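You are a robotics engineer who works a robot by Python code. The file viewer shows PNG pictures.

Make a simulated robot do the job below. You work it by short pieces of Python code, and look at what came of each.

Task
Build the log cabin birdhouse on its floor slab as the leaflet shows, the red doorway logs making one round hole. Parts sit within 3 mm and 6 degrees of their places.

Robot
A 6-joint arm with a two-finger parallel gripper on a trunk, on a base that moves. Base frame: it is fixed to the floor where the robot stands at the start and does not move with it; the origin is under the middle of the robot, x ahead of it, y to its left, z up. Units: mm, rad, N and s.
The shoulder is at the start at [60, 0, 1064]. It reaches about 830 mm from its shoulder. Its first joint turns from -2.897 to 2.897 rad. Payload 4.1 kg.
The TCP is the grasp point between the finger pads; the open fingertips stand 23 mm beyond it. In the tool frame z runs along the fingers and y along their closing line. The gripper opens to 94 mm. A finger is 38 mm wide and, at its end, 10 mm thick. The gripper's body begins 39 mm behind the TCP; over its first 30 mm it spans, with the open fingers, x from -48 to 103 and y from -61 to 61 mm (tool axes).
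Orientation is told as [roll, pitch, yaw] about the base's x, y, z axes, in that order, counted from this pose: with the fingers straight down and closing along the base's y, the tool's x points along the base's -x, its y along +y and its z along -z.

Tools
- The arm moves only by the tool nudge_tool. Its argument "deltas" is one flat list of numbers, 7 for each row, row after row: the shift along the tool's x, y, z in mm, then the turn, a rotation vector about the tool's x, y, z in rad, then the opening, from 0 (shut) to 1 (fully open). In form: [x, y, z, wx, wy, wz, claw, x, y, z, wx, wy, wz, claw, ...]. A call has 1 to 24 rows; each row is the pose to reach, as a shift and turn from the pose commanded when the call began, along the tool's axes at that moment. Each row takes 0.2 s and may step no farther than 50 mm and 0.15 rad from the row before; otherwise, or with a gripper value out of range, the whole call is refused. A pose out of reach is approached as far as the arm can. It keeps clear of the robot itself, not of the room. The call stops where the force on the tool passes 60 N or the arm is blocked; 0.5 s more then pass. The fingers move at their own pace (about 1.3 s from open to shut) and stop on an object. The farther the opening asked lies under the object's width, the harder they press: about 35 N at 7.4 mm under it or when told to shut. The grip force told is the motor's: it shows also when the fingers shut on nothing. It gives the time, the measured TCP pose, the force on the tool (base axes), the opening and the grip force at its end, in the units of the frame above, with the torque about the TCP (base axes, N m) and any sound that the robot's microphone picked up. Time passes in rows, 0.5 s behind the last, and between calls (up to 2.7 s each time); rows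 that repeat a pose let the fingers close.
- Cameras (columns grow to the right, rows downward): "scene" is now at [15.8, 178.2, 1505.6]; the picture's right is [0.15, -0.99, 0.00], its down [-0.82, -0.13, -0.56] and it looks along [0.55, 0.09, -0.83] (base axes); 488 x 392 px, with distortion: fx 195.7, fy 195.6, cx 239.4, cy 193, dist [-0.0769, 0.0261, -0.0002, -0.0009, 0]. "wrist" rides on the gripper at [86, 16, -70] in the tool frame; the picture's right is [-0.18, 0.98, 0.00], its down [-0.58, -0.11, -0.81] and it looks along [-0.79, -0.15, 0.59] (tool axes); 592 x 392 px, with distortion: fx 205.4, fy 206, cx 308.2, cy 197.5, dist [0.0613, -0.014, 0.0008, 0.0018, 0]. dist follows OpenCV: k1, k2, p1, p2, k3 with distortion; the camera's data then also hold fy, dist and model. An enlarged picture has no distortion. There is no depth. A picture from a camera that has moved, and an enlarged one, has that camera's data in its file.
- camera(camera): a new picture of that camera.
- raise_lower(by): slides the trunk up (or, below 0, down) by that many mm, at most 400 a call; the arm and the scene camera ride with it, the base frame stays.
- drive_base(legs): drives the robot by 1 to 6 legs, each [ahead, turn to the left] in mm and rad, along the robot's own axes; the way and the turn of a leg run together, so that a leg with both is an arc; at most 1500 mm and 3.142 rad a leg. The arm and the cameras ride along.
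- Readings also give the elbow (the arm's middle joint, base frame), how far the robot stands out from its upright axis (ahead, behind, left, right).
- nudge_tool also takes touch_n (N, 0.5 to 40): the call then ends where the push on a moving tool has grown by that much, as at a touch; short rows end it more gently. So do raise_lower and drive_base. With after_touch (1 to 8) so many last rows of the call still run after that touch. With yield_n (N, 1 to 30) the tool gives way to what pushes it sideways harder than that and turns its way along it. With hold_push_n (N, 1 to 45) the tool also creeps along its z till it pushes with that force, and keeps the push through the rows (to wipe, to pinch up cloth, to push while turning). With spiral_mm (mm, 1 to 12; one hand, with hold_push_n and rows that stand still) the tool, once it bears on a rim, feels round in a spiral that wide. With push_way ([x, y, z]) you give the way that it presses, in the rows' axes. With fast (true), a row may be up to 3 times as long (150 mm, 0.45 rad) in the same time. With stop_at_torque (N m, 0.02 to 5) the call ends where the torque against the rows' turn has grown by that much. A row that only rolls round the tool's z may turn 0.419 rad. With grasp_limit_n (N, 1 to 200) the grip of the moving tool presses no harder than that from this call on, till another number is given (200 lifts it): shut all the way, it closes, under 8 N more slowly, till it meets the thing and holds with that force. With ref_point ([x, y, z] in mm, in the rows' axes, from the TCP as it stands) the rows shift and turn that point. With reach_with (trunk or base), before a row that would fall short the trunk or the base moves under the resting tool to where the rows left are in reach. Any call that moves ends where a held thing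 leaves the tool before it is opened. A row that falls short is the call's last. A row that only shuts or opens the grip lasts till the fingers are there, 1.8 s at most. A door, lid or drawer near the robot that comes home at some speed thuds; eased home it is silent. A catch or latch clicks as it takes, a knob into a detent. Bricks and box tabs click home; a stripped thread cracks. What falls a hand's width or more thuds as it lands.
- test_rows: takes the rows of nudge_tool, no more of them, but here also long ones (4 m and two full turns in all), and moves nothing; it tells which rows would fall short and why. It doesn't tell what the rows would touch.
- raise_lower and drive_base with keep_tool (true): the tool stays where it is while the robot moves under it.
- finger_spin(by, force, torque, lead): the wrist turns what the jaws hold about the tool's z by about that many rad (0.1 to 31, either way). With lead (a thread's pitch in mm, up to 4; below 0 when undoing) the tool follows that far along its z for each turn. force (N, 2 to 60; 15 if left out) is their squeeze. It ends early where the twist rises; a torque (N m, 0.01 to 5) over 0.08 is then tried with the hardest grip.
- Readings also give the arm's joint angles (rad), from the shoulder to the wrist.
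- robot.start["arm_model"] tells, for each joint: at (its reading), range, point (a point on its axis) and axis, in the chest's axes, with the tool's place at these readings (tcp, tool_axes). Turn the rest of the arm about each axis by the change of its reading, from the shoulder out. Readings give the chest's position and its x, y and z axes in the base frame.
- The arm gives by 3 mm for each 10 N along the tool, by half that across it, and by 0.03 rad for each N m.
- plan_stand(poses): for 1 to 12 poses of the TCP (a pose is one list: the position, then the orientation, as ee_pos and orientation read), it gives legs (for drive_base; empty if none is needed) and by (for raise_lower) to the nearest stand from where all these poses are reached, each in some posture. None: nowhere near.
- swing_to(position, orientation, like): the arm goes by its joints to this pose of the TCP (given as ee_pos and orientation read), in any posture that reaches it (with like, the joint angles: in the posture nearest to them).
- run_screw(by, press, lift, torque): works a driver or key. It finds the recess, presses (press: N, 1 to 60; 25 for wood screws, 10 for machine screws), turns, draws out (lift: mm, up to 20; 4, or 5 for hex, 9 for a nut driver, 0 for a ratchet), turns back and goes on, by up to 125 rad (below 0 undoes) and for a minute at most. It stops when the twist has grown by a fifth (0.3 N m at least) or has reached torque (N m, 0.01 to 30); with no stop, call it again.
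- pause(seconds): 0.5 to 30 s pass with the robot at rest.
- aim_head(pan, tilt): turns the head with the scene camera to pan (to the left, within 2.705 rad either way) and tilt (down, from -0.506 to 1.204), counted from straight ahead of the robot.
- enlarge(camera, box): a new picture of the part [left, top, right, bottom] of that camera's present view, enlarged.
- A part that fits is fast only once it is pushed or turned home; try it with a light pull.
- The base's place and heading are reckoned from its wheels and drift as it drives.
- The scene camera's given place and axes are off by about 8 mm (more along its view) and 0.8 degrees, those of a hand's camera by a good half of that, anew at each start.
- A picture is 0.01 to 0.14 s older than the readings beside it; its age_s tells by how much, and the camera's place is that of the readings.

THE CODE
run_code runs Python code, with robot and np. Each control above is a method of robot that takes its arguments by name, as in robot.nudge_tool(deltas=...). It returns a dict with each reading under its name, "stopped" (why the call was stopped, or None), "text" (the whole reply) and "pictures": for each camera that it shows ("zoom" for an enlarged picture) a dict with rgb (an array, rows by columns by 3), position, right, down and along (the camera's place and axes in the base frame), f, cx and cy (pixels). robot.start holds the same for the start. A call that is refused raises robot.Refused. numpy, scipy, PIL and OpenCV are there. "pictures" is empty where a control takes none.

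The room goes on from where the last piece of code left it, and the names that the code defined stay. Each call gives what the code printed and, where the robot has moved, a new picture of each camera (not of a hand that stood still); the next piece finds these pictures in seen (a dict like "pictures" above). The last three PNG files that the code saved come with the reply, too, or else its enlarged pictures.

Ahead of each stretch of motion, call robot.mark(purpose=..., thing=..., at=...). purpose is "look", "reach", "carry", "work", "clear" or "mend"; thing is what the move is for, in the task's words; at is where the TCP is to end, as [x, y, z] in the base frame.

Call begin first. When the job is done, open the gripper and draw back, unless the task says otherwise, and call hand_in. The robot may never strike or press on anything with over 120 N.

Request:
begin()

```text
The code runs in /workdir/runs/start0.
time_s: 0.0
ee_pos: [334.5, -250.7, 1172.6]
orientation: [0.0, 0.0, 0.0]
contact_force: [0.7, -0.1, -1.0]
ft_torque: [0.01, 0.03, 0.01]
grip_width: 94.4
grip_force: 0.0
joint angles: [0.744, -0.007, 0.0, 1.763, 0.0, 1.386, -0.744]
elbow: [81.8, -20.9, 1377.0]
trunk travel left (down, up): [-494.0, 96.0]
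robot x, y, heading: [1.1, -1.9, -0.002]
stands out: [387.0, 255.0, 288.0, 313.0]
chest position: [0.2, 0.1, 1063.9]
chest axes: [[1.0, 0.0, 0.0], [0.0, 1.0, 0.0], [0.0, 0.0, 1.0]]
head pan, tilt: [0.154, 0.979]
at 0 s; pictures: scene, wrist
```

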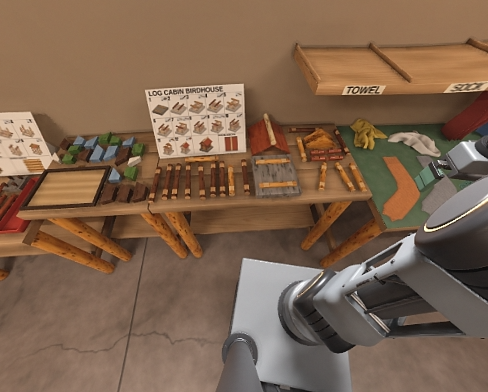

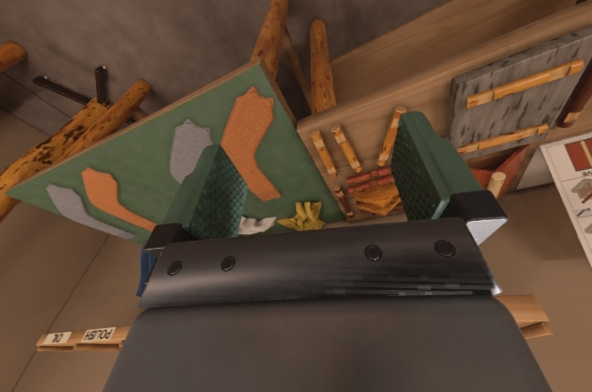

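```python
from PIL import Image
import json
print(robot.start.keys())
print({k:v for k,v in robot.start['pictures']['scene'].items() if k!='rgb'})
print(robot.start['arm_model'])
def save(p,name,s=1):
    im=Image.fromarray(p['rgb'] if isinstance(p,dict) else p)
    if s!=1: im=im.resize((int(im.width*s),int(im.height*s)),Image.LANCZOS)
    im.save(name)
r=robot.enlarge(camera='scene',box=[140,78,256,164]); print(r['text']); z1=r['pictures']['zoom']; print(z1['rgb'].shape); save(z1,'a.png',2)
r=robot.enlarge(camera='scene',box=[140,140,260,215]); z2=r['pictures']['zoom']; save(z2,'b.png',2)
r=robot.enlarge(camera='scene',box=[240,105,380,210]); z3=r['pictures']['zoom']; save(z3,'c.png',2)
```

```text
dict_keys(['stopped', 'text', 'time_s', 'ee_pos', 'orientation', 'contact_force', 'ft_torque', 'grip_width', 'grip_force', 'joint angles', 'elbow', 'trunk travel left (down, up)', 'robot x, y, heading', 'stands out', 'chest position', 'chest axes', 'head pan, tilt', 'pictures', 'arm_model'])
{'position': array([  15.8,  178.2, 1505.6]), 'right': array([ 0.1532, -0.9882,  0.    ]), 'down': array([-0.8205, -0.1272, -0.5573]), 'along': array([ 0.5507,  0.0854, -0.8303]), 'f': 195.7, 'cx': 239.4, 'cy': 193.0, 'fy': 195.6, 'dist': array([-0.0769,  0.0261, -0.0002, -0.0009,  0.    ]), 'model': 'radial', 'age_s': 0.041}
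{'at': [0.74264, -0.00628, 0.0, 1.76226, 0.0, 1.38562, -0.74281], 'range': [[-2.86234, 2.86234], [-1.46608, 2.05949], [0.0, 0.0], [0.03491, 2.56563], [-2.86234, 2.86234], [-2.00713, 2.00713], [-3.00197, 3.00197]], 'point': [[60.0, 0.0, -160.8], [60.0, 0.0, 0.1], [59.6, 0.4, 93.7], [85.3, -23.2, 312.5], [168.2, -99.3, 328.2], [334.1, -251.6, 286.0], [334.1, -251.6, 216.0]], 'axis': [[0.0, 0.0, -1.0], [0.6762, 0.7367, 0.0], [0.0, 0.0, 0.0], [0.6762, 0.7367, 0.0], [0.7241, -0.6647, -0.1841], [0.6762, 0.7367, 0.0], [0.0, 0.0, -1.0]], 'slides': [False, False, False, False, False, False, False], 'tcp': [334.1, -251.6, 109.0], 'tool_axes': [[-1.0, -0.0002, 0.0], [-0.0002, 1.0, 0.0], [0.0, 0.0, -1.0]]}
4.06 times; it has an f, cx and cy of its own
(392, 488, 3)
at 0 s; pictures: a.png, b.png, c.png
```

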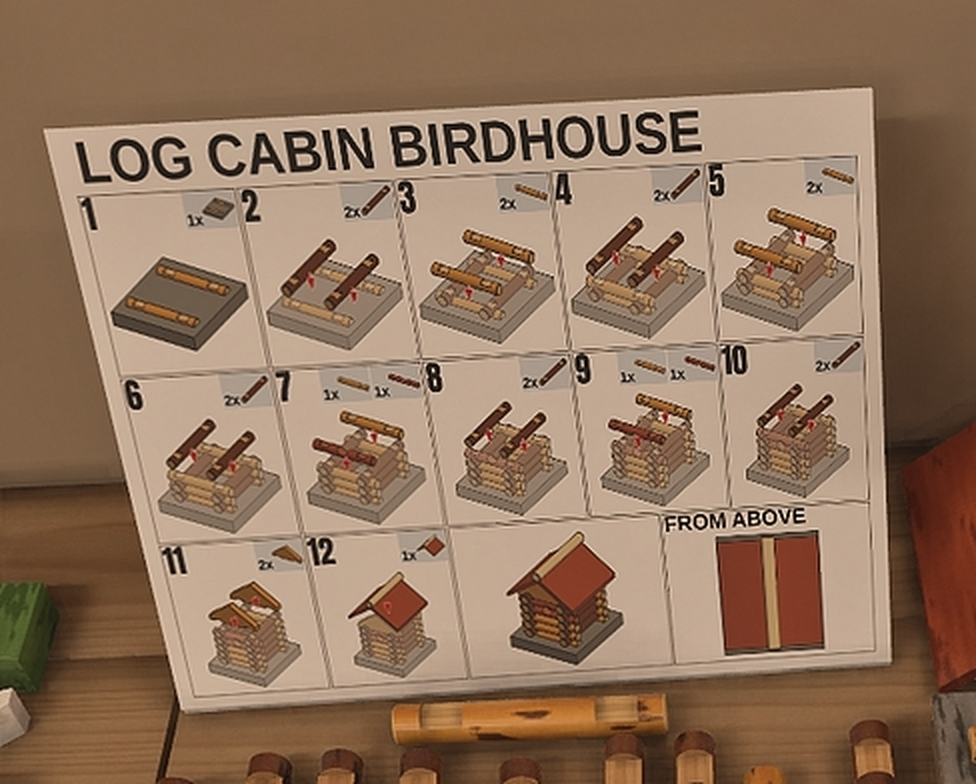

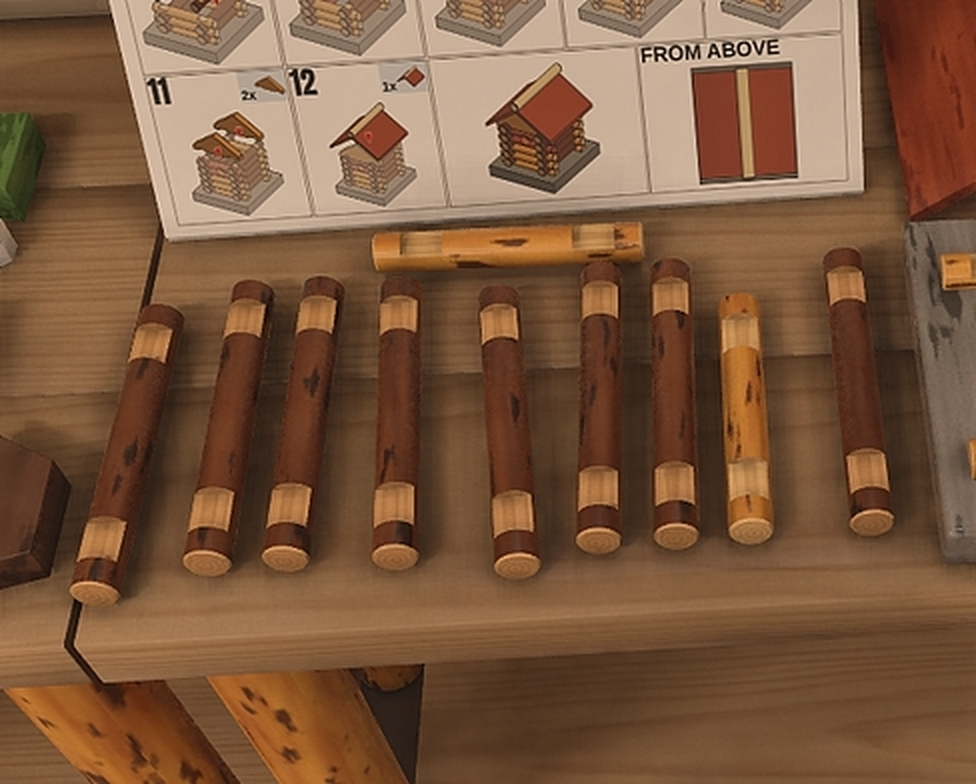

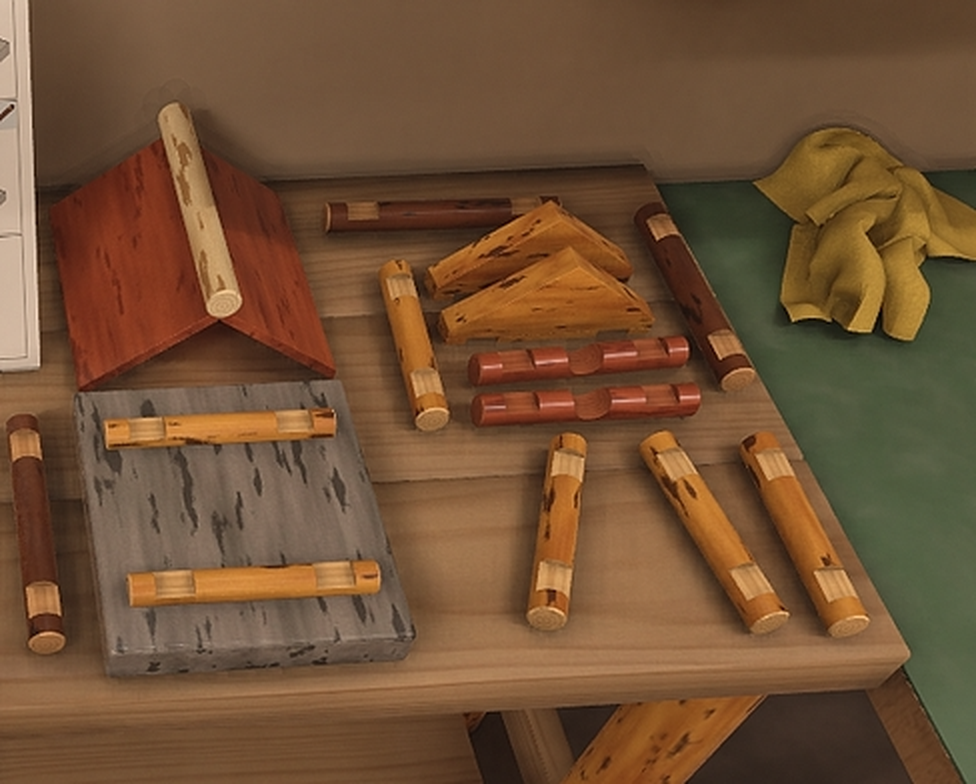

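```python
r=robot.enlarge(camera='scene',box=[146,95,206,143]); save(r['pictures']['zoom'],'a.png',2.5)
r=robot.enlarge(camera='scene',box=[190,90,250,138]); save(r['pictures']['zoom'],'b.png',2.5)
r=robot.enlarge(camera='scene',box=[158,118,228,160]); save(r['pictures']['zoom'],'c.png',2.5)
```

```text
at 0 s; pictures: a.png, b.png, c.png
```

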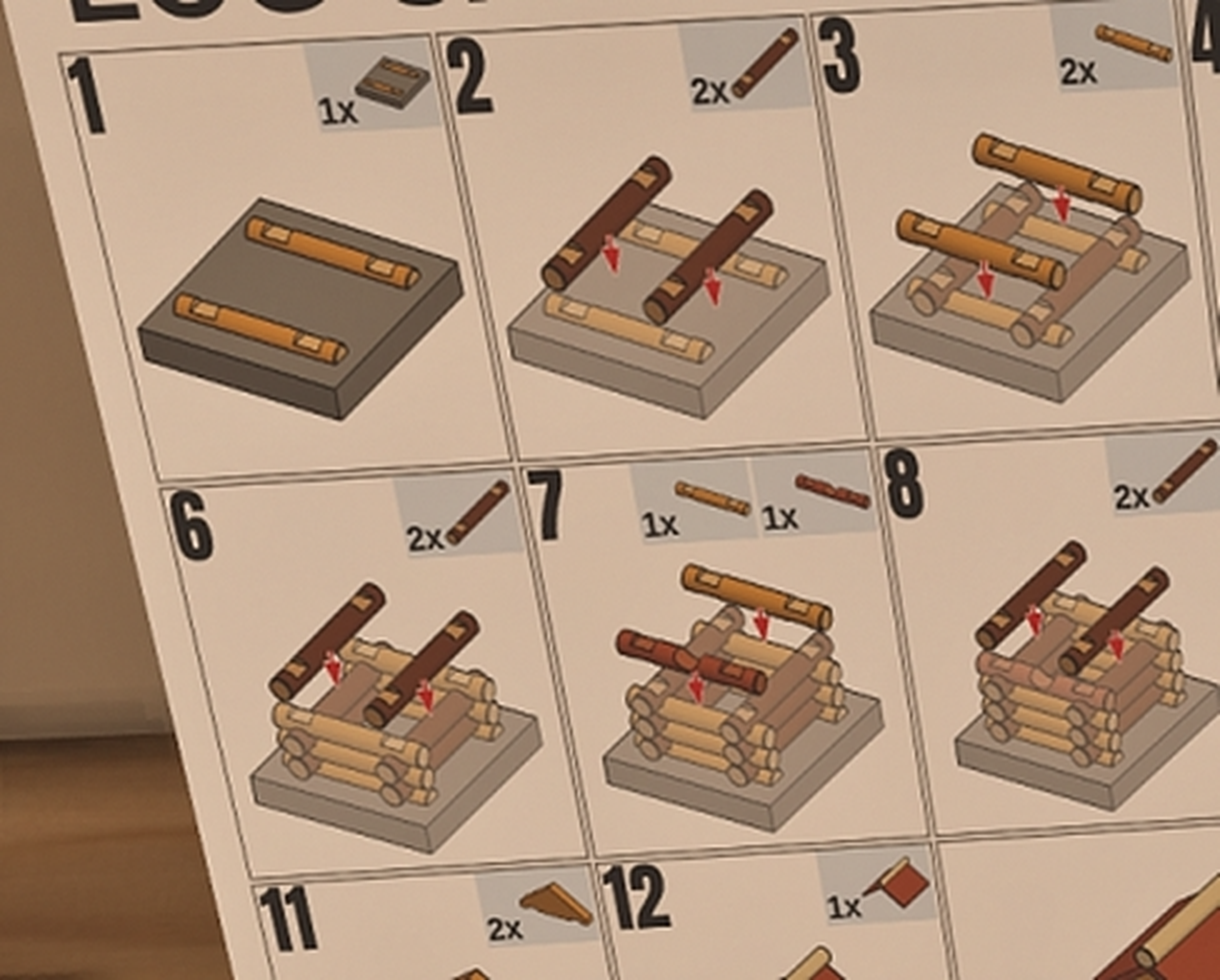

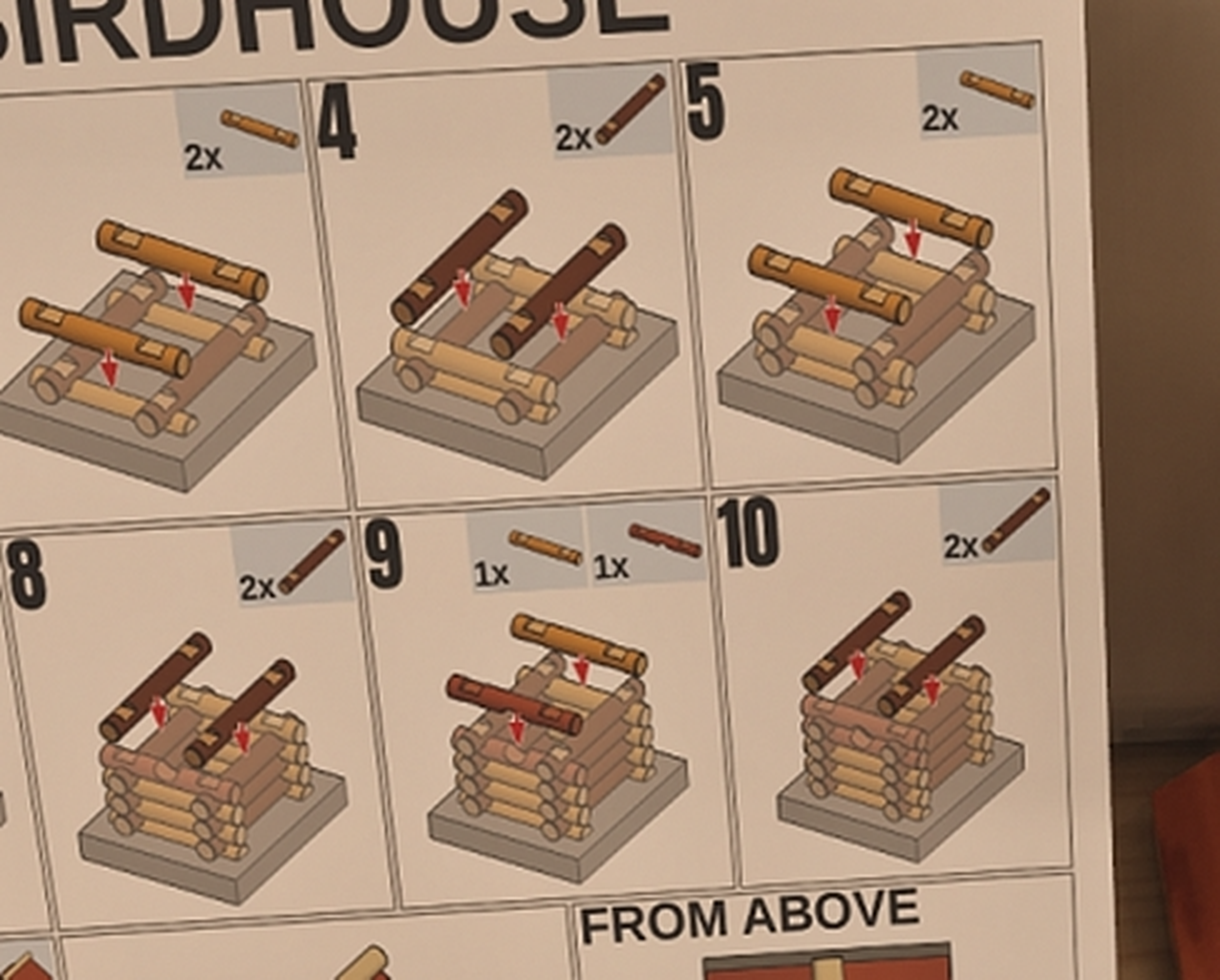

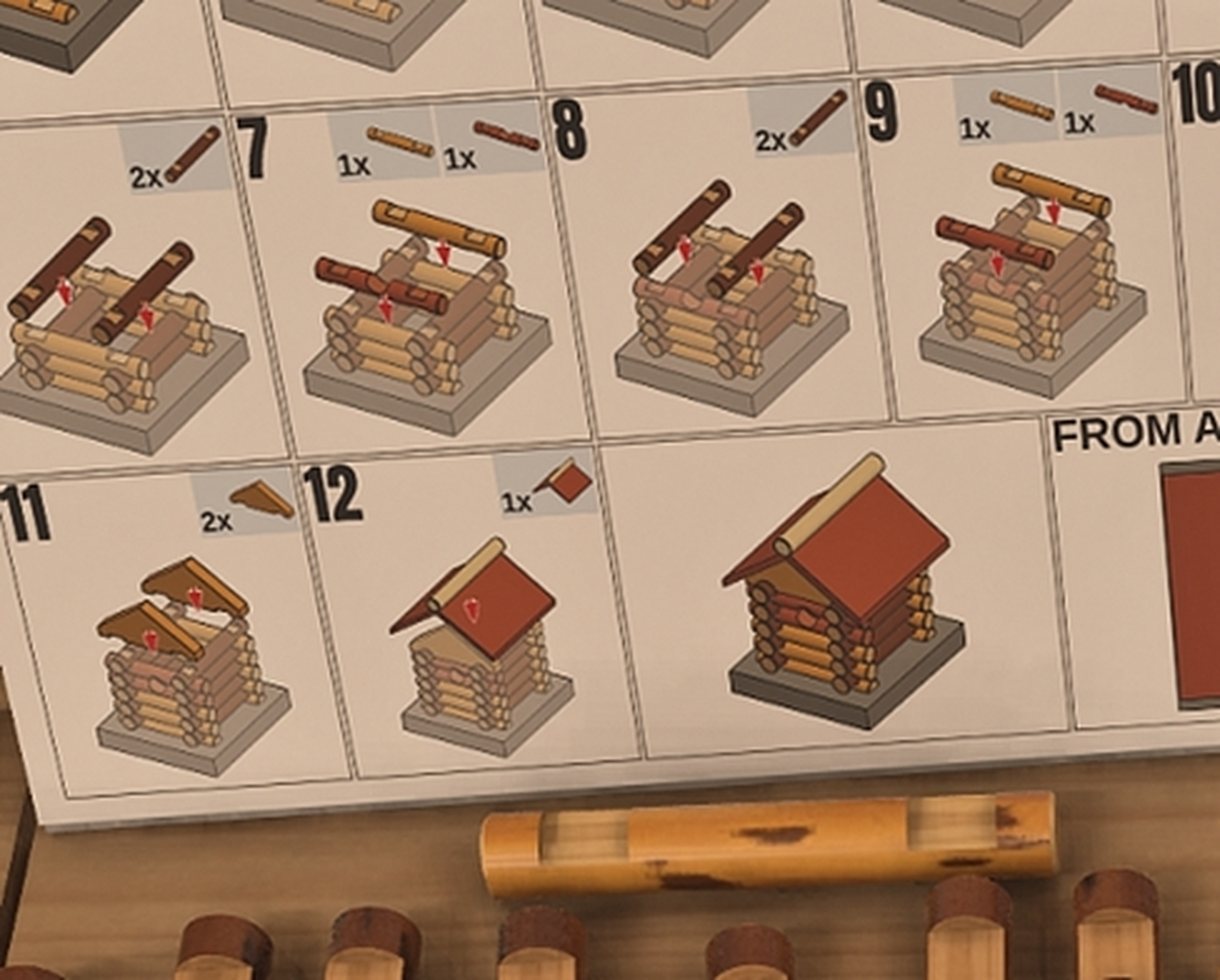

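```python
r=robot.enlarge(camera='scene',box=[295,125,350,170]); save(r['pictures']['zoom'],'a.png',2.5)
r=robot.enlarge(camera='scene',box=[245,148,310,200]); save(r['pictures']['zoom'],'b.png',2.5)
r=robot.enlarge(camera='wrist',box=[300,100,420,230]); save(r['pictures']['zoom'],'c.png',2.)
```

```text
at 0 s; pictures: a.png, b.png, c.png
```

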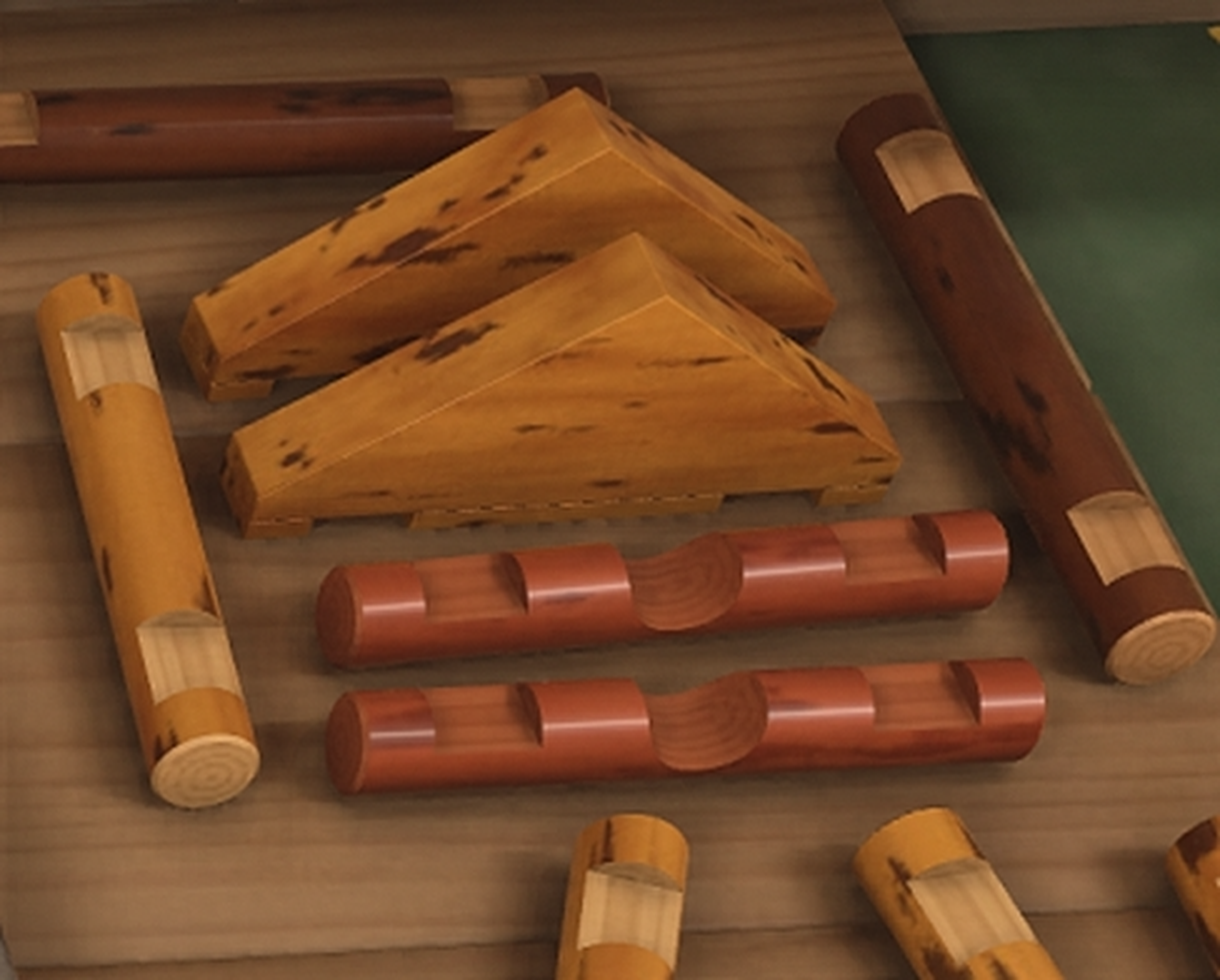

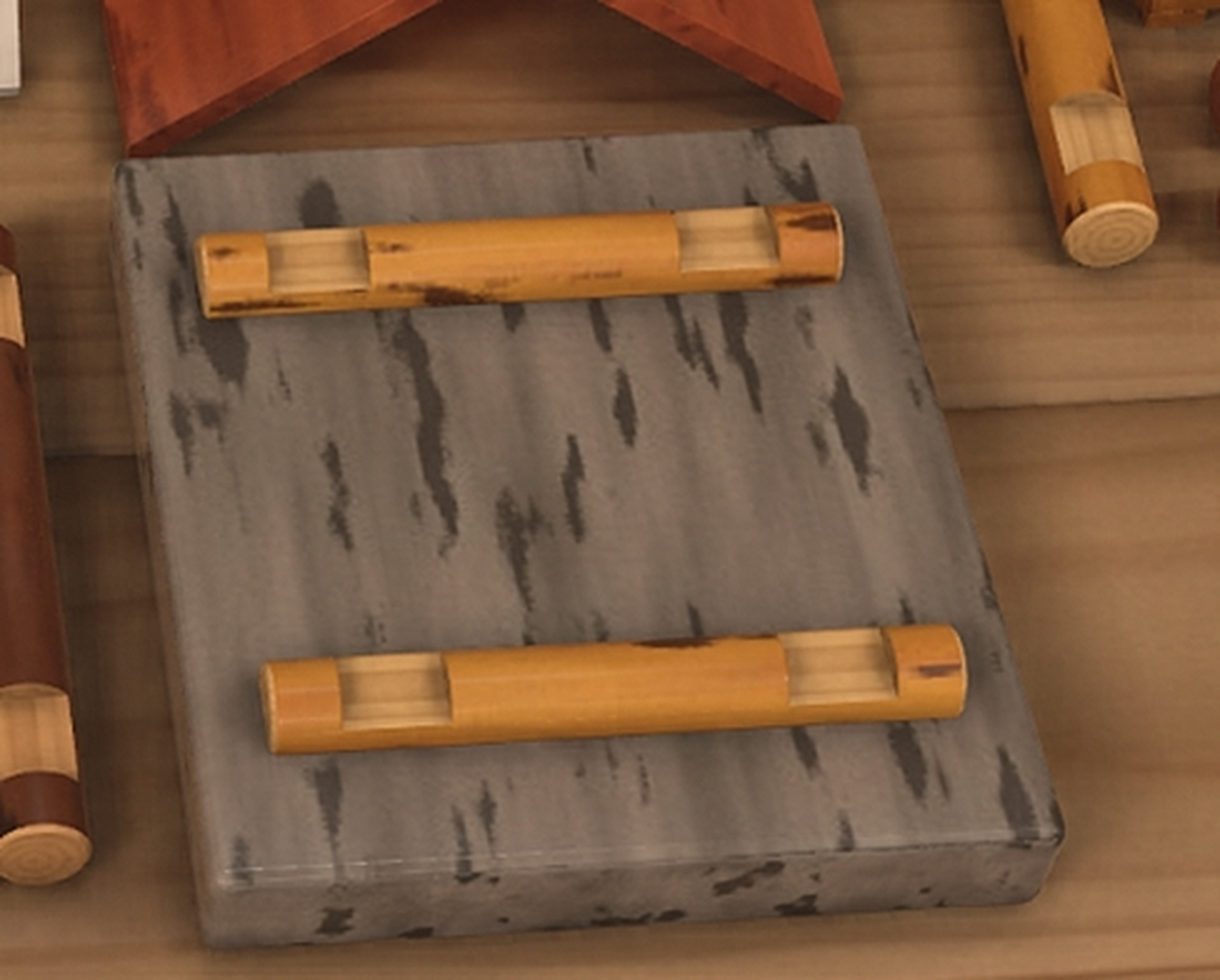

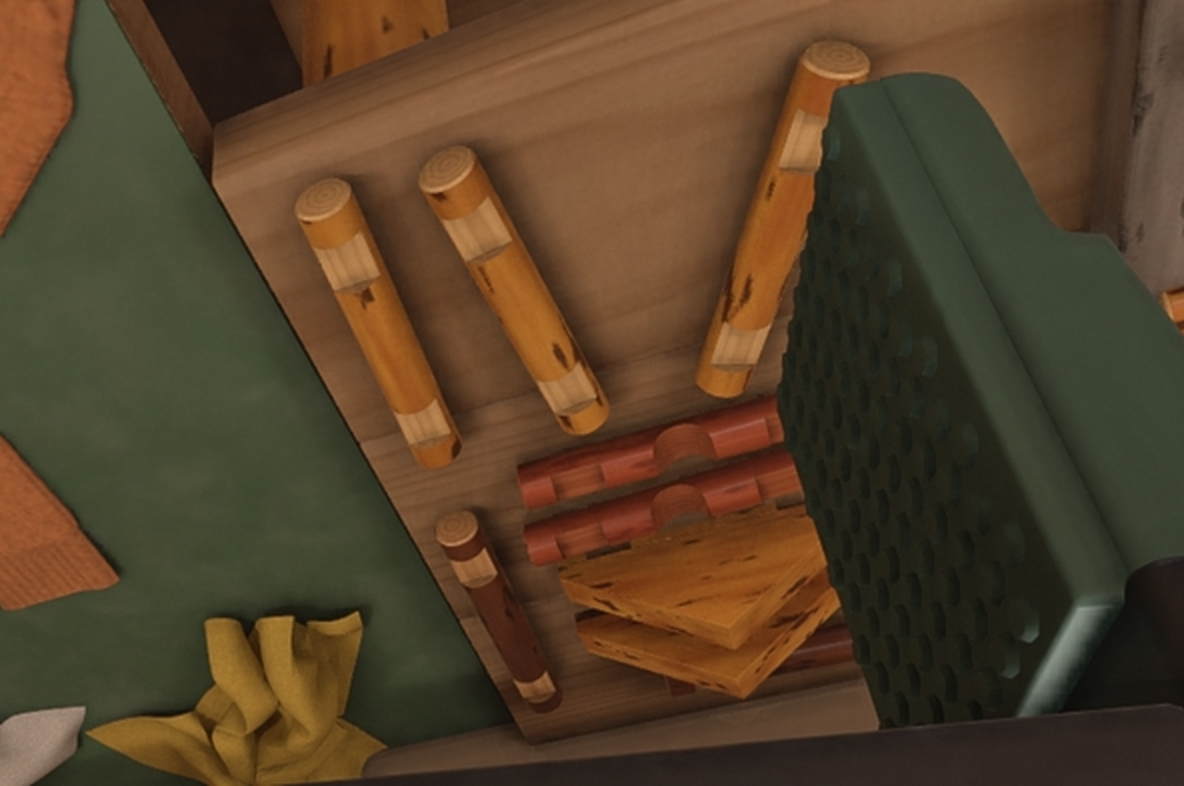

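```python
import cv2
from scipy.spatial.transform import Rotation as Rot
from scipy.optimize import least_squares
np.set_printoptions(precision=2,suppress=True,linewidth=160)
def ray(p,u,v,s=1):
    u=(u+0.5)/s-0.5; v=(v+0.5)/s-0.5
    fy=p.get('fy',p['f'])
    if p.get('dist') is not None and np.any(p['dist']):
        K=np.array([[p['f'],0,p['cx']],[0,fy,p['cy']],[0,0,1.]])
        x,y=cv2.undistortPointsIter(np.array([[[u,v]]],float),K,np.array(p['dist'],float),None,None,(3,100,1e-9))[0,0]
    else: x=(u-p['cx'])/p['f']; y=(v-p['cy'])/fy
    d=x*np.array(p['right'])+y*np.array(p['down'])+np.array(p['along'])
    return np.array(p['position'],float),d/np.linalg.norm(d)
def tri(*rays):
    A=np.zeros((3,3));b=np.zeros(3)
    for o,d in rays:
        M=np.eye(3)-np.outer(d,d);A+=M;b+=M@o
    X=np.linalg.solve(A,b)
    return X,[round(float(np.linalg.norm(np.cross(X-o,d))),1) for o,d in rays]
def onz(r,z):
    o,d=r; return o+d*(z-o[2])/d[2]
zw=r['pictures']['zoom']
print({k:v for k,v in zw.items() if k!='rgb'}); print({k:v for k,v in z3.items() if k!='rgb'})
for a,b in [((323,199),(848,625)),((447,170),(768,621)),((836,61),(547,617)),((457,529),(737,379)),((738,646),(583,257)),((743,696),(562,211)),((218,122),(908,657))]:
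    print(tri(ray(zw,*a,2),ray(z3,*b,2)))
```

```text
{'position': array([ 249.1, -234.5, 1242.3]), 'right': array([ 0.18,  0.98, -0.  ]), 'down': array([ 0.58, -0.11,  0.81]), 'along': array([ 0.79, -0.15, -0.59]), 'f': 627.8, 'cx': 141.0, 'cy': 293.6, 'age_s': 0.034}
{'position': array([  15.8,  178.2, 1505.6]), 'right': array([ 0.15, -0.99,  0.  ]), 'down': array([-0.82, -0.13, -0.56]), 'along': array([ 0.55,  0.09, -0.83]), 'f': 650.2, 'cx': -2.1, 'cy': 319.6, 'age_s': 0.041}
(array([ 547.15, -273.96,  840.02]), [1.6, 1.6])
(array([ 543.93, -226.37,  838.52]), [1.5, 1.5])
(array([524.89, -90.3 , 839.  ]), [2.1, 2.1])
(array([ 755.32, -238.6 ,  841.6 ]), [1.3, 1.3])
(array([ 787.28, -111.14,  907.37]), [1.1, 1.1])
(array([ 840.15, -102.68,  904.38]), [0.7, 0.7])
(array([ 518.32, -304.97,  838.88]), [10.2, 10.2])
at 0 s; pictures: none, as the robot has not moved
```

```python
def proj(p,X):
    X=np.atleast_2d(X).astype(float)-np.array(p['position'])
    x=X@np.array(p['right']);y=X@np.array(p['down']);z=X@np.array(p['along'])
    x=x/z;y=y/z
    if p.get('dist') is not None and np.any(p['dist']):
        k1,k2,p1,p2,k3=p['dist'];r2=x*x+y*y;k=1+k1*r2+k2*r2**2+k3*r2**3
        x,y=x*k+2*p1*x*y+p2*(r2+2*x*x),y*k+p1*(r2+2*y*y)+2*p2*x*y
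    return np.stack([p['f']*x+p['cx'],p.get('fy',p['f'])*y+p['cy']],1),z
def ortho(ps,z,xr,yr,res=1.0,grid=50):
    xs=np.arange(xr[1],xr[0],-res);ys=np.arange(yr[1],yr[0],-res)
    XX,YY=np.meshgrid(xs,ys,indexing='ij');P=np.stack([XX.ravel(),YY.ravel(),np.full(XX.size,z)],1)
    out=np.zeros(XX.shape+(3,),np.uint8)
    for p in ps:
        uv,zz=proj(p,P);h,w=p['rgb'].shape[:2]
        m=((uv[:,0]>=0)&(uv[:,0]<=w-1)&(uv[:,1]>=0)&(uv[:,1]<=h-1)&(zz>0)).reshape(XX.shape)
        im=cv2.remap(p['rgb'],uv[:,0].reshape(XX.shape).astype(np.float32),uv[:,1].reshape(XX.shape).astype(np.float32),cv2.INTER_CUBIC)
        out[m]=im[m]
    if grid:
        for x in np.arange(np.ceil(xr[0]/grid)*grid,xr[1],grid):
            i=int(round((xr[1]-x)/res)); 
            if i<out.shape[0]: out[i,::4]=(0,255,255); cv2.putText(out,str(int(x)),(2,i-2),0,0.4,(255,255,255),1)
        for y in np.arange(np.ceil(yr[0]/grid)*grid,yr[1],grid):
            j=int(round((yr[1]-y)/res)); 
            if j<out.shape[1]: out[::4,j]=(0,255,255); cv2.putText(out,str(int(y)),(j+2,12),0,0.4,(255,255,255),1)
    return out
S0=robot.start['pictures']['scene']
tiles0=[robot.enlarge(camera='scene',box=[x,y,x+80,y+64])['pictures']['zoom'] for x in (140,205,270,310) for y in (100,150)]
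save(ortho([S0]+tiles0,845,(430,1050),(-400,650),0.7),'a.png')
save(ortho([S0],0,(-200,1200),(-800,1200),2,100),'b.png')
r=robot.enlarge(camera='scene',box=[130,180,390,380]); save(r['pictures']['zoom'],'c.png',2.)
```

```text
at 0 s; pictures: a.png, b.png, c.png
```

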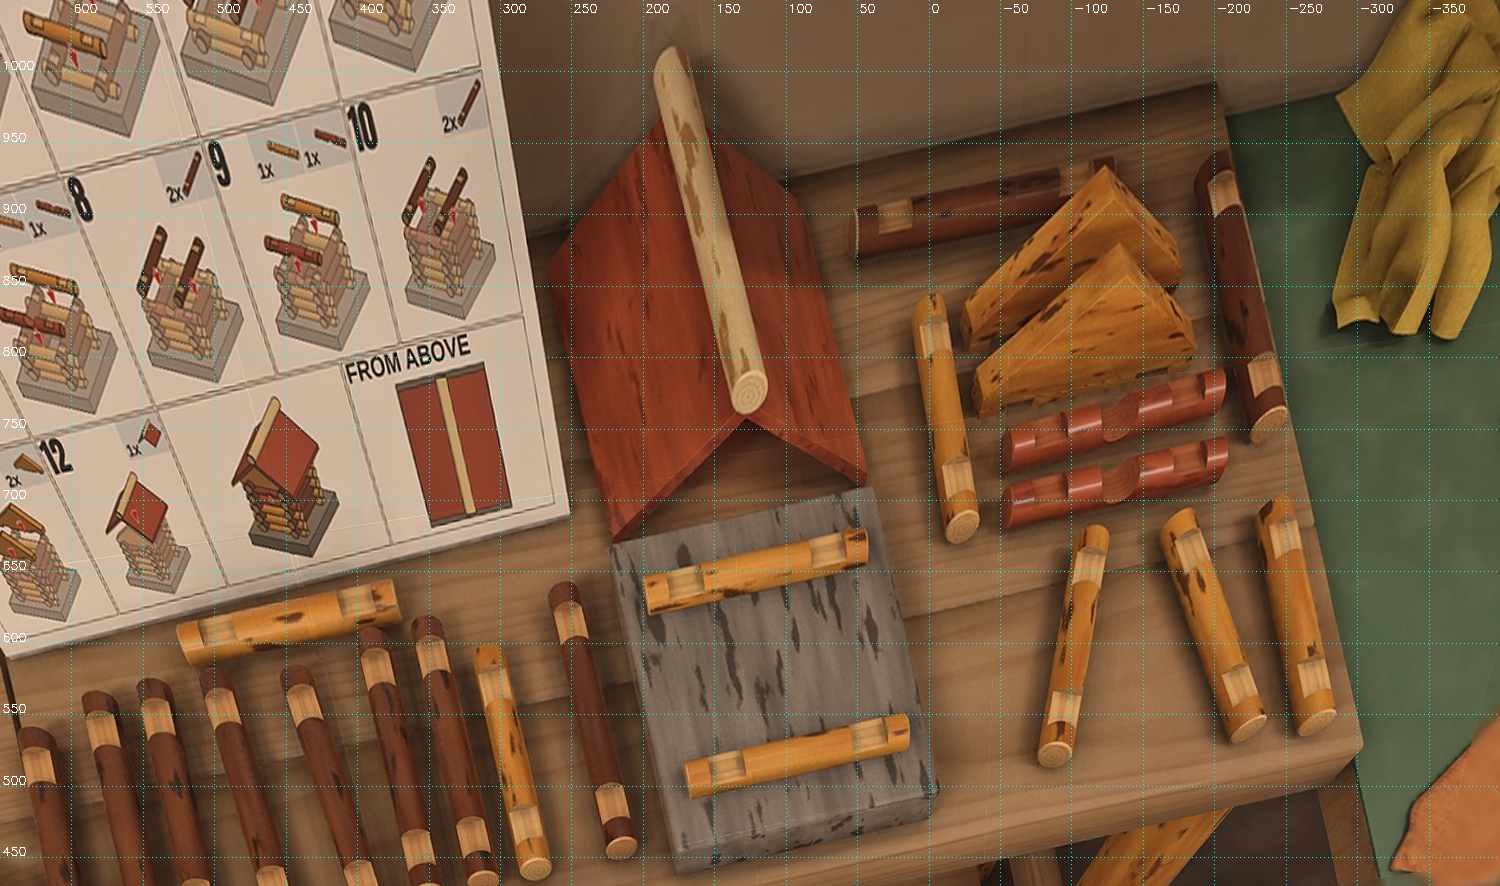

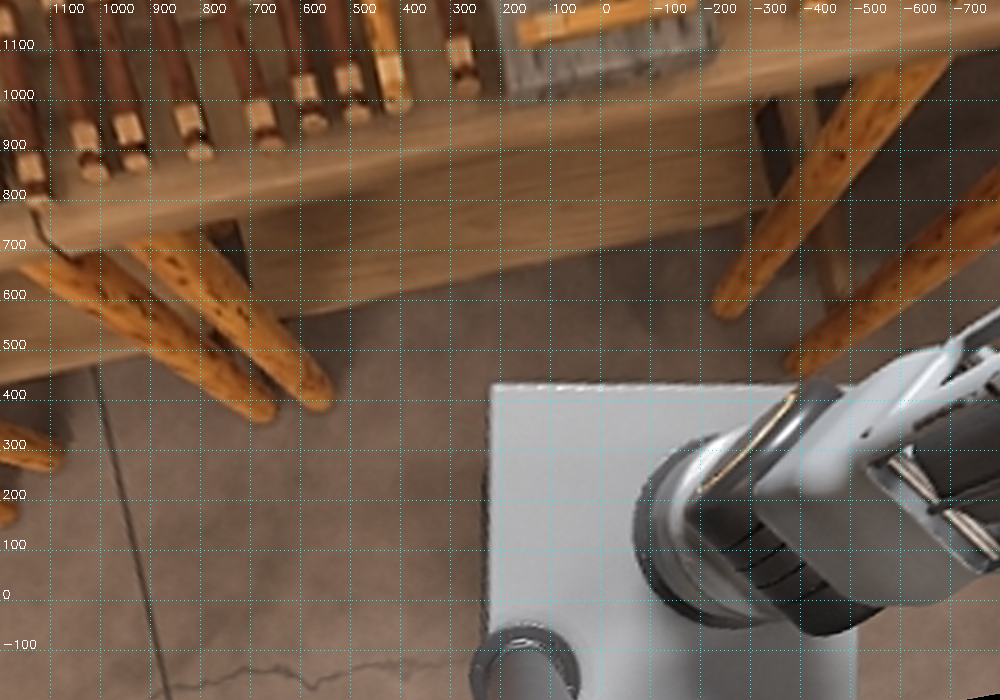

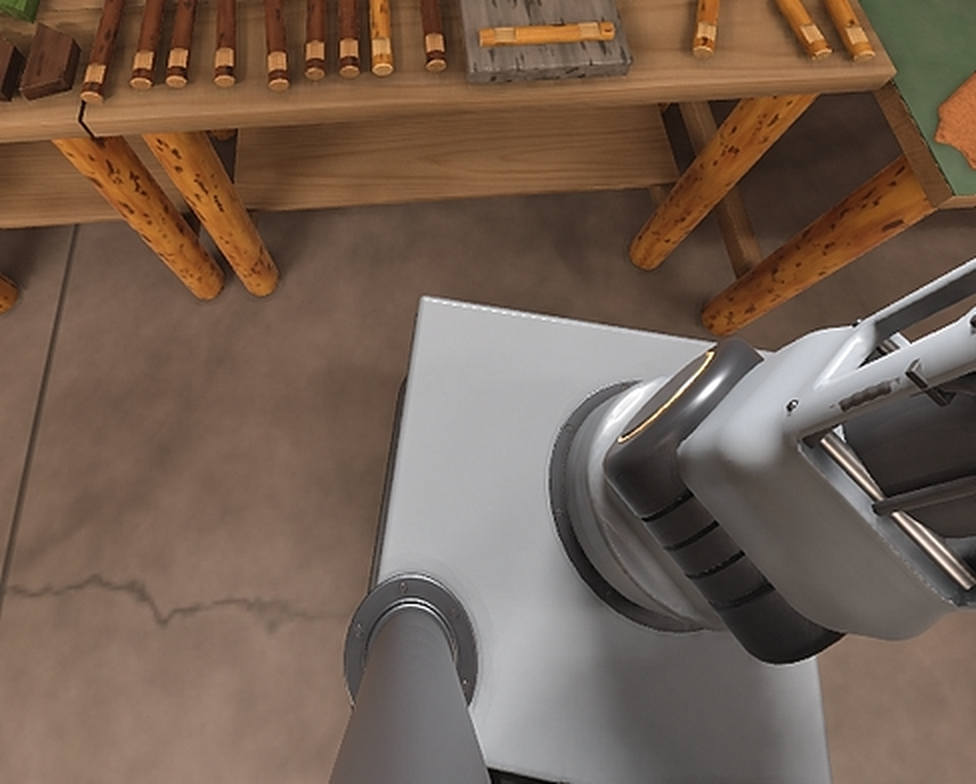

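```python
r=robot.enlarge(camera='scene',box=[405,130,488,200]); zg=r['pictures']['zoom']; save(zg,'a.png',2.)
r=robot.enlarge(camera='scene',box=[280,25,440,150]); zs=r['pictures']['zoom']; save(zs,'b.png',2.)
r=robot.enlarge(camera='wrist',box=[420,0,592,360]); zw2=r['pictures']['zoom']; save(zw2,'c.png',2.)
print(zw2['rgb'].shape)
```

```text
(393, 592, 3)
at 0 s; pictures: a.png, b.png, c.png
```

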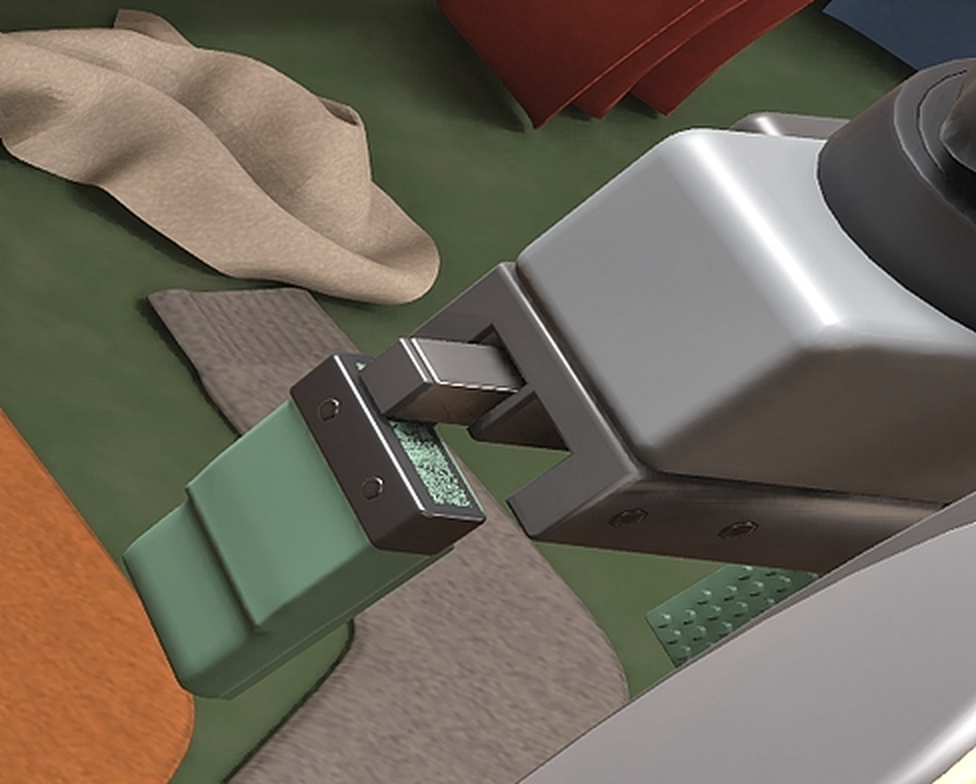

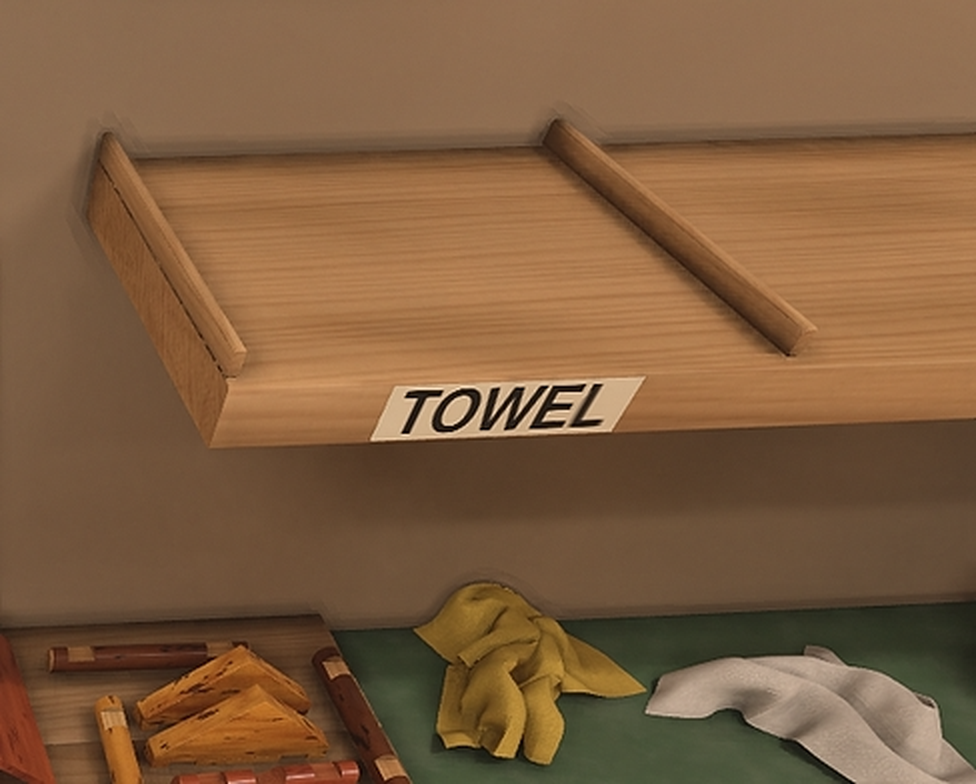

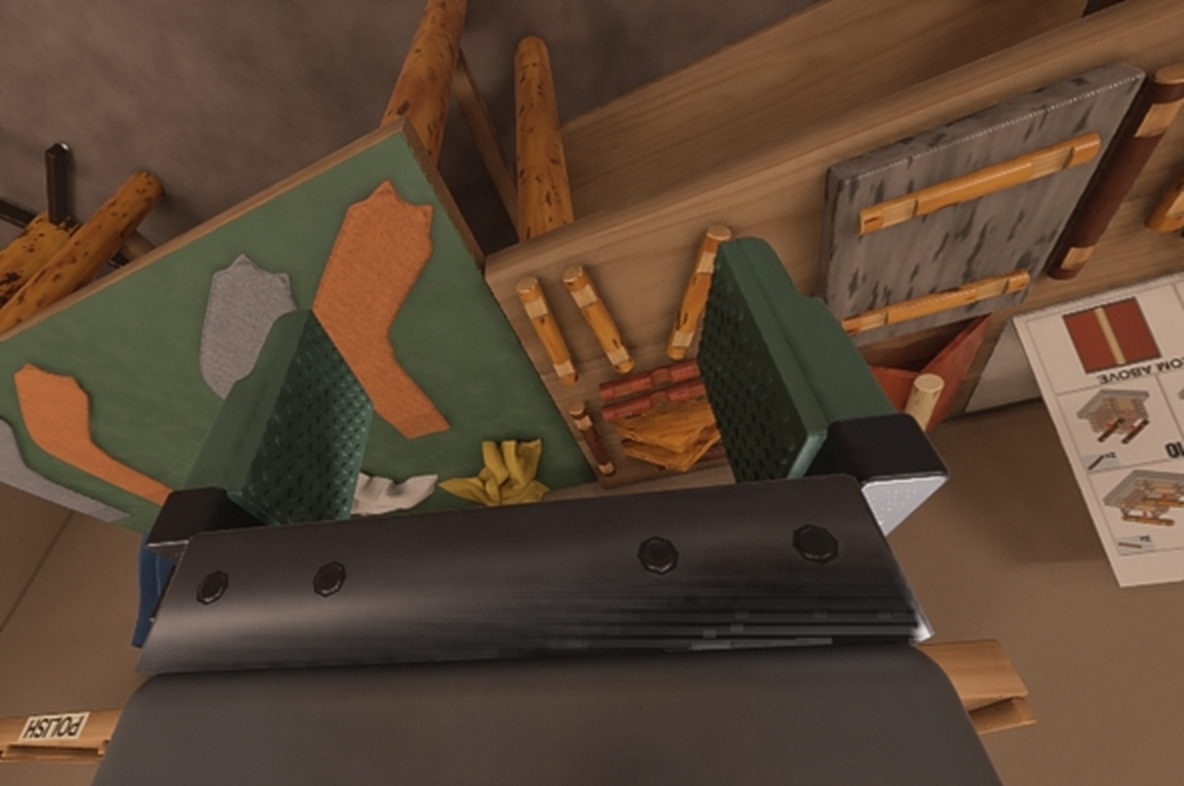

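```python
print('shelf back bottom',tri(ray(zw2,999,642,2),ray(zs,88,215,2)))
print('shelf back top',tri(ray(zw2,1036,722,2),ray(zs,105,132,2)))
for z in (1150,1180,1200,1220,1250): print(z,onz(ray(zs,212,447,2),z),onz(ray(zs,88,215,2),z))
print('ridge near end',tri(ray(zw2,928,384,2),ray(z3,224,302,2)))
print('slab corner',tri(ray(zw2,833,172,2),ray(z3,413,637,2)))
print('slab corner',tri(ray(zw2,1143,72,2),ray(z3,110,657,2)))
print('leaflet corner bottom',tri(ray(zw2,1014,319,2),ray(z1,891,660,2)))
print('leaflet corner top',tri(ray(zw2,1121,585,2),ray(z1,873,88,2)))
print('leg foot',tri(ray(zw2,531,45,2),ray(S0,305,249)))
print('lower shelf',tri(ray(zw2,562,126,2),ray(S0,312,226)))
print('table back right',onz(ray(zs,318,614,2),828), 'front right',onz(ray(z3,906,648,2),828))
```

```text
shelf back bottom (array([ 804.5 ,  114.89, 1180.69]), [41.0, 41.0])
shelf back top (array([ 809.41,  115.05, 1232.58]), [29.8, 29.8])
1150 [ 694.15   18.11 1150.  ] [1009.02   88.8  1150.  ]
1180 [ 636.92   31.62 1180.  ] [ 925.23   96.34 1180.  ]
1200 [ 598.77   40.62 1200.  ] [ 869.36  101.37 1200.  ]
1220 [ 560.61   49.63 1220.  ] [ 813.5  106.4 1220. ]
1250 [ 503.39   63.13 1250.  ] [ 729.71  113.94 1250.  ]
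ridge near end (array([699.43, 131.14, 909.4 ]), [2.6, 2.6])
slab corner (array([488.31,  -6.3 , 843.03]), [6.7, 6.7])
slab corner (array([446.28, 175.78, 849.42]), [2.4, 2.4])
leaflet corner bottom (array([698.82, 252.67, 833.58]), [3.1, 3.1])
leaflet corner top (array([ 839.36,  289.13, 1088.8 ]), [4.2, 4.2])
leg foot (array([ 565.45, -253.64,   15.57]), [2.6, 2.6])
lower shelf (array([ 607.12, -211.74,  334.12]), [1.0, 1.0])
table back right [1017.31 -208.9   828.  ] front right [ 546.14 -314.82  828.  ]
at 0 s; pictures: none, as the robot has not moved
```

```python
print('shelf front bottom',tri(ray(zw2,999,642,2),ray(zs,212,447,2)))
print('shelf front top',tri(ray(zw2,1027,695,2),ray(zs,228,380,2)))
TH=0.215
U=np.array([np.cos(TH),np.sin(TH),0]);V=np.array([-np.sin(TH),np.cos(TH),0]);C0=np.array([575,105,0.])
def uv(P): d=np.array(P,float)-C0; return np.array([d@U,d@V,d[2]])
def xy(u,v,z): return C0+u*U+v*V+np.array([0,0,z])
def orthoT(ps,z,ur,vr,res=1.0,grid=50):
    us=np.arange(ur[1],ur[0],-res);vs=np.arange(vr[1],vr[0],-res)
    XX,YY=np.meshgrid(us,vs,indexing='ij');P=C0+XX.reshape(-1,1)*U+YY.reshape(-1,1)*V+[0,0,z]
    out=np.zeros(XX.shape+(3,),np.uint8)
    for p in ps:
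        q,zz=proj(p,P);h,w=p['rgb'].shape[:2]
        m=((q[:,0]>=0)&(q[:,0]<=w-1)&(q[:,1]>=0)&(q[:,1]<=h-1)&(zz>0)).reshape(XX.shape)
        im=cv2.remap(p['rgb'],q[:,0].reshape(XX.shape).astype(np.float32),q[:,1].reshape(XX.shape).astype(np.float32),cv2.INTER_CUBIC)
        out[m]=im[m]
    if grid:
        for x in np.arange(np.ceil(ur[0]/grid)*grid,ur[1],grid):
            i=int(round((ur[1]-x)/res))
            if i<out.shape[0]: out[i,::4]=(0,255,255); cv2.putText(out,str(int(x)),(2,i-2),0,0.4,(255,255,255),1)
        for y in np.arange(np.ceil(vr[0]/grid)*grid,vr[1],grid):
            j=int(round((vr[1]-y)/res))
            if j<out.shape[1]: out[::4,j]=(0,255,255); cv2.putText(out,str(int(y)),(j+2,12),0,0.4,(255,255,255),1)
    return out
save(orthoT([S0]+tiles0,845,(-180,400),(-450,620),0.7),'a.png')
for P in [(654,27.6,1171),(698.8,252.7,833),(839,289,1089),(565,-253,0),(607,-211,334),(0,0,0)]: print(uv(P))
print(uv(onz(ray(S0,202,256),0)), uv(onz(ray(S0,322,266),0)))
```

```text
shelf front bottom (array([ 650.16,   29.02, 1170.74]), [2.2, 2.2])
shelf front top (array([ 656.19,   31.26, 1202.65]), [3.0, 3.0])
[  60.67  -92.47 1171.  ]
[152.46 117.89 833.  ]
[ 297.18  123.44 1089.  ]
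[ -86.15 -347.62    0.  ]
[ -36.15 -315.55  334.  ]
[-584.16   20.09    0.  ]
[-86.74 451.36   0.  ] [-223.44 -453.41    0.  ]
at 0 s; pictures: a.png
```

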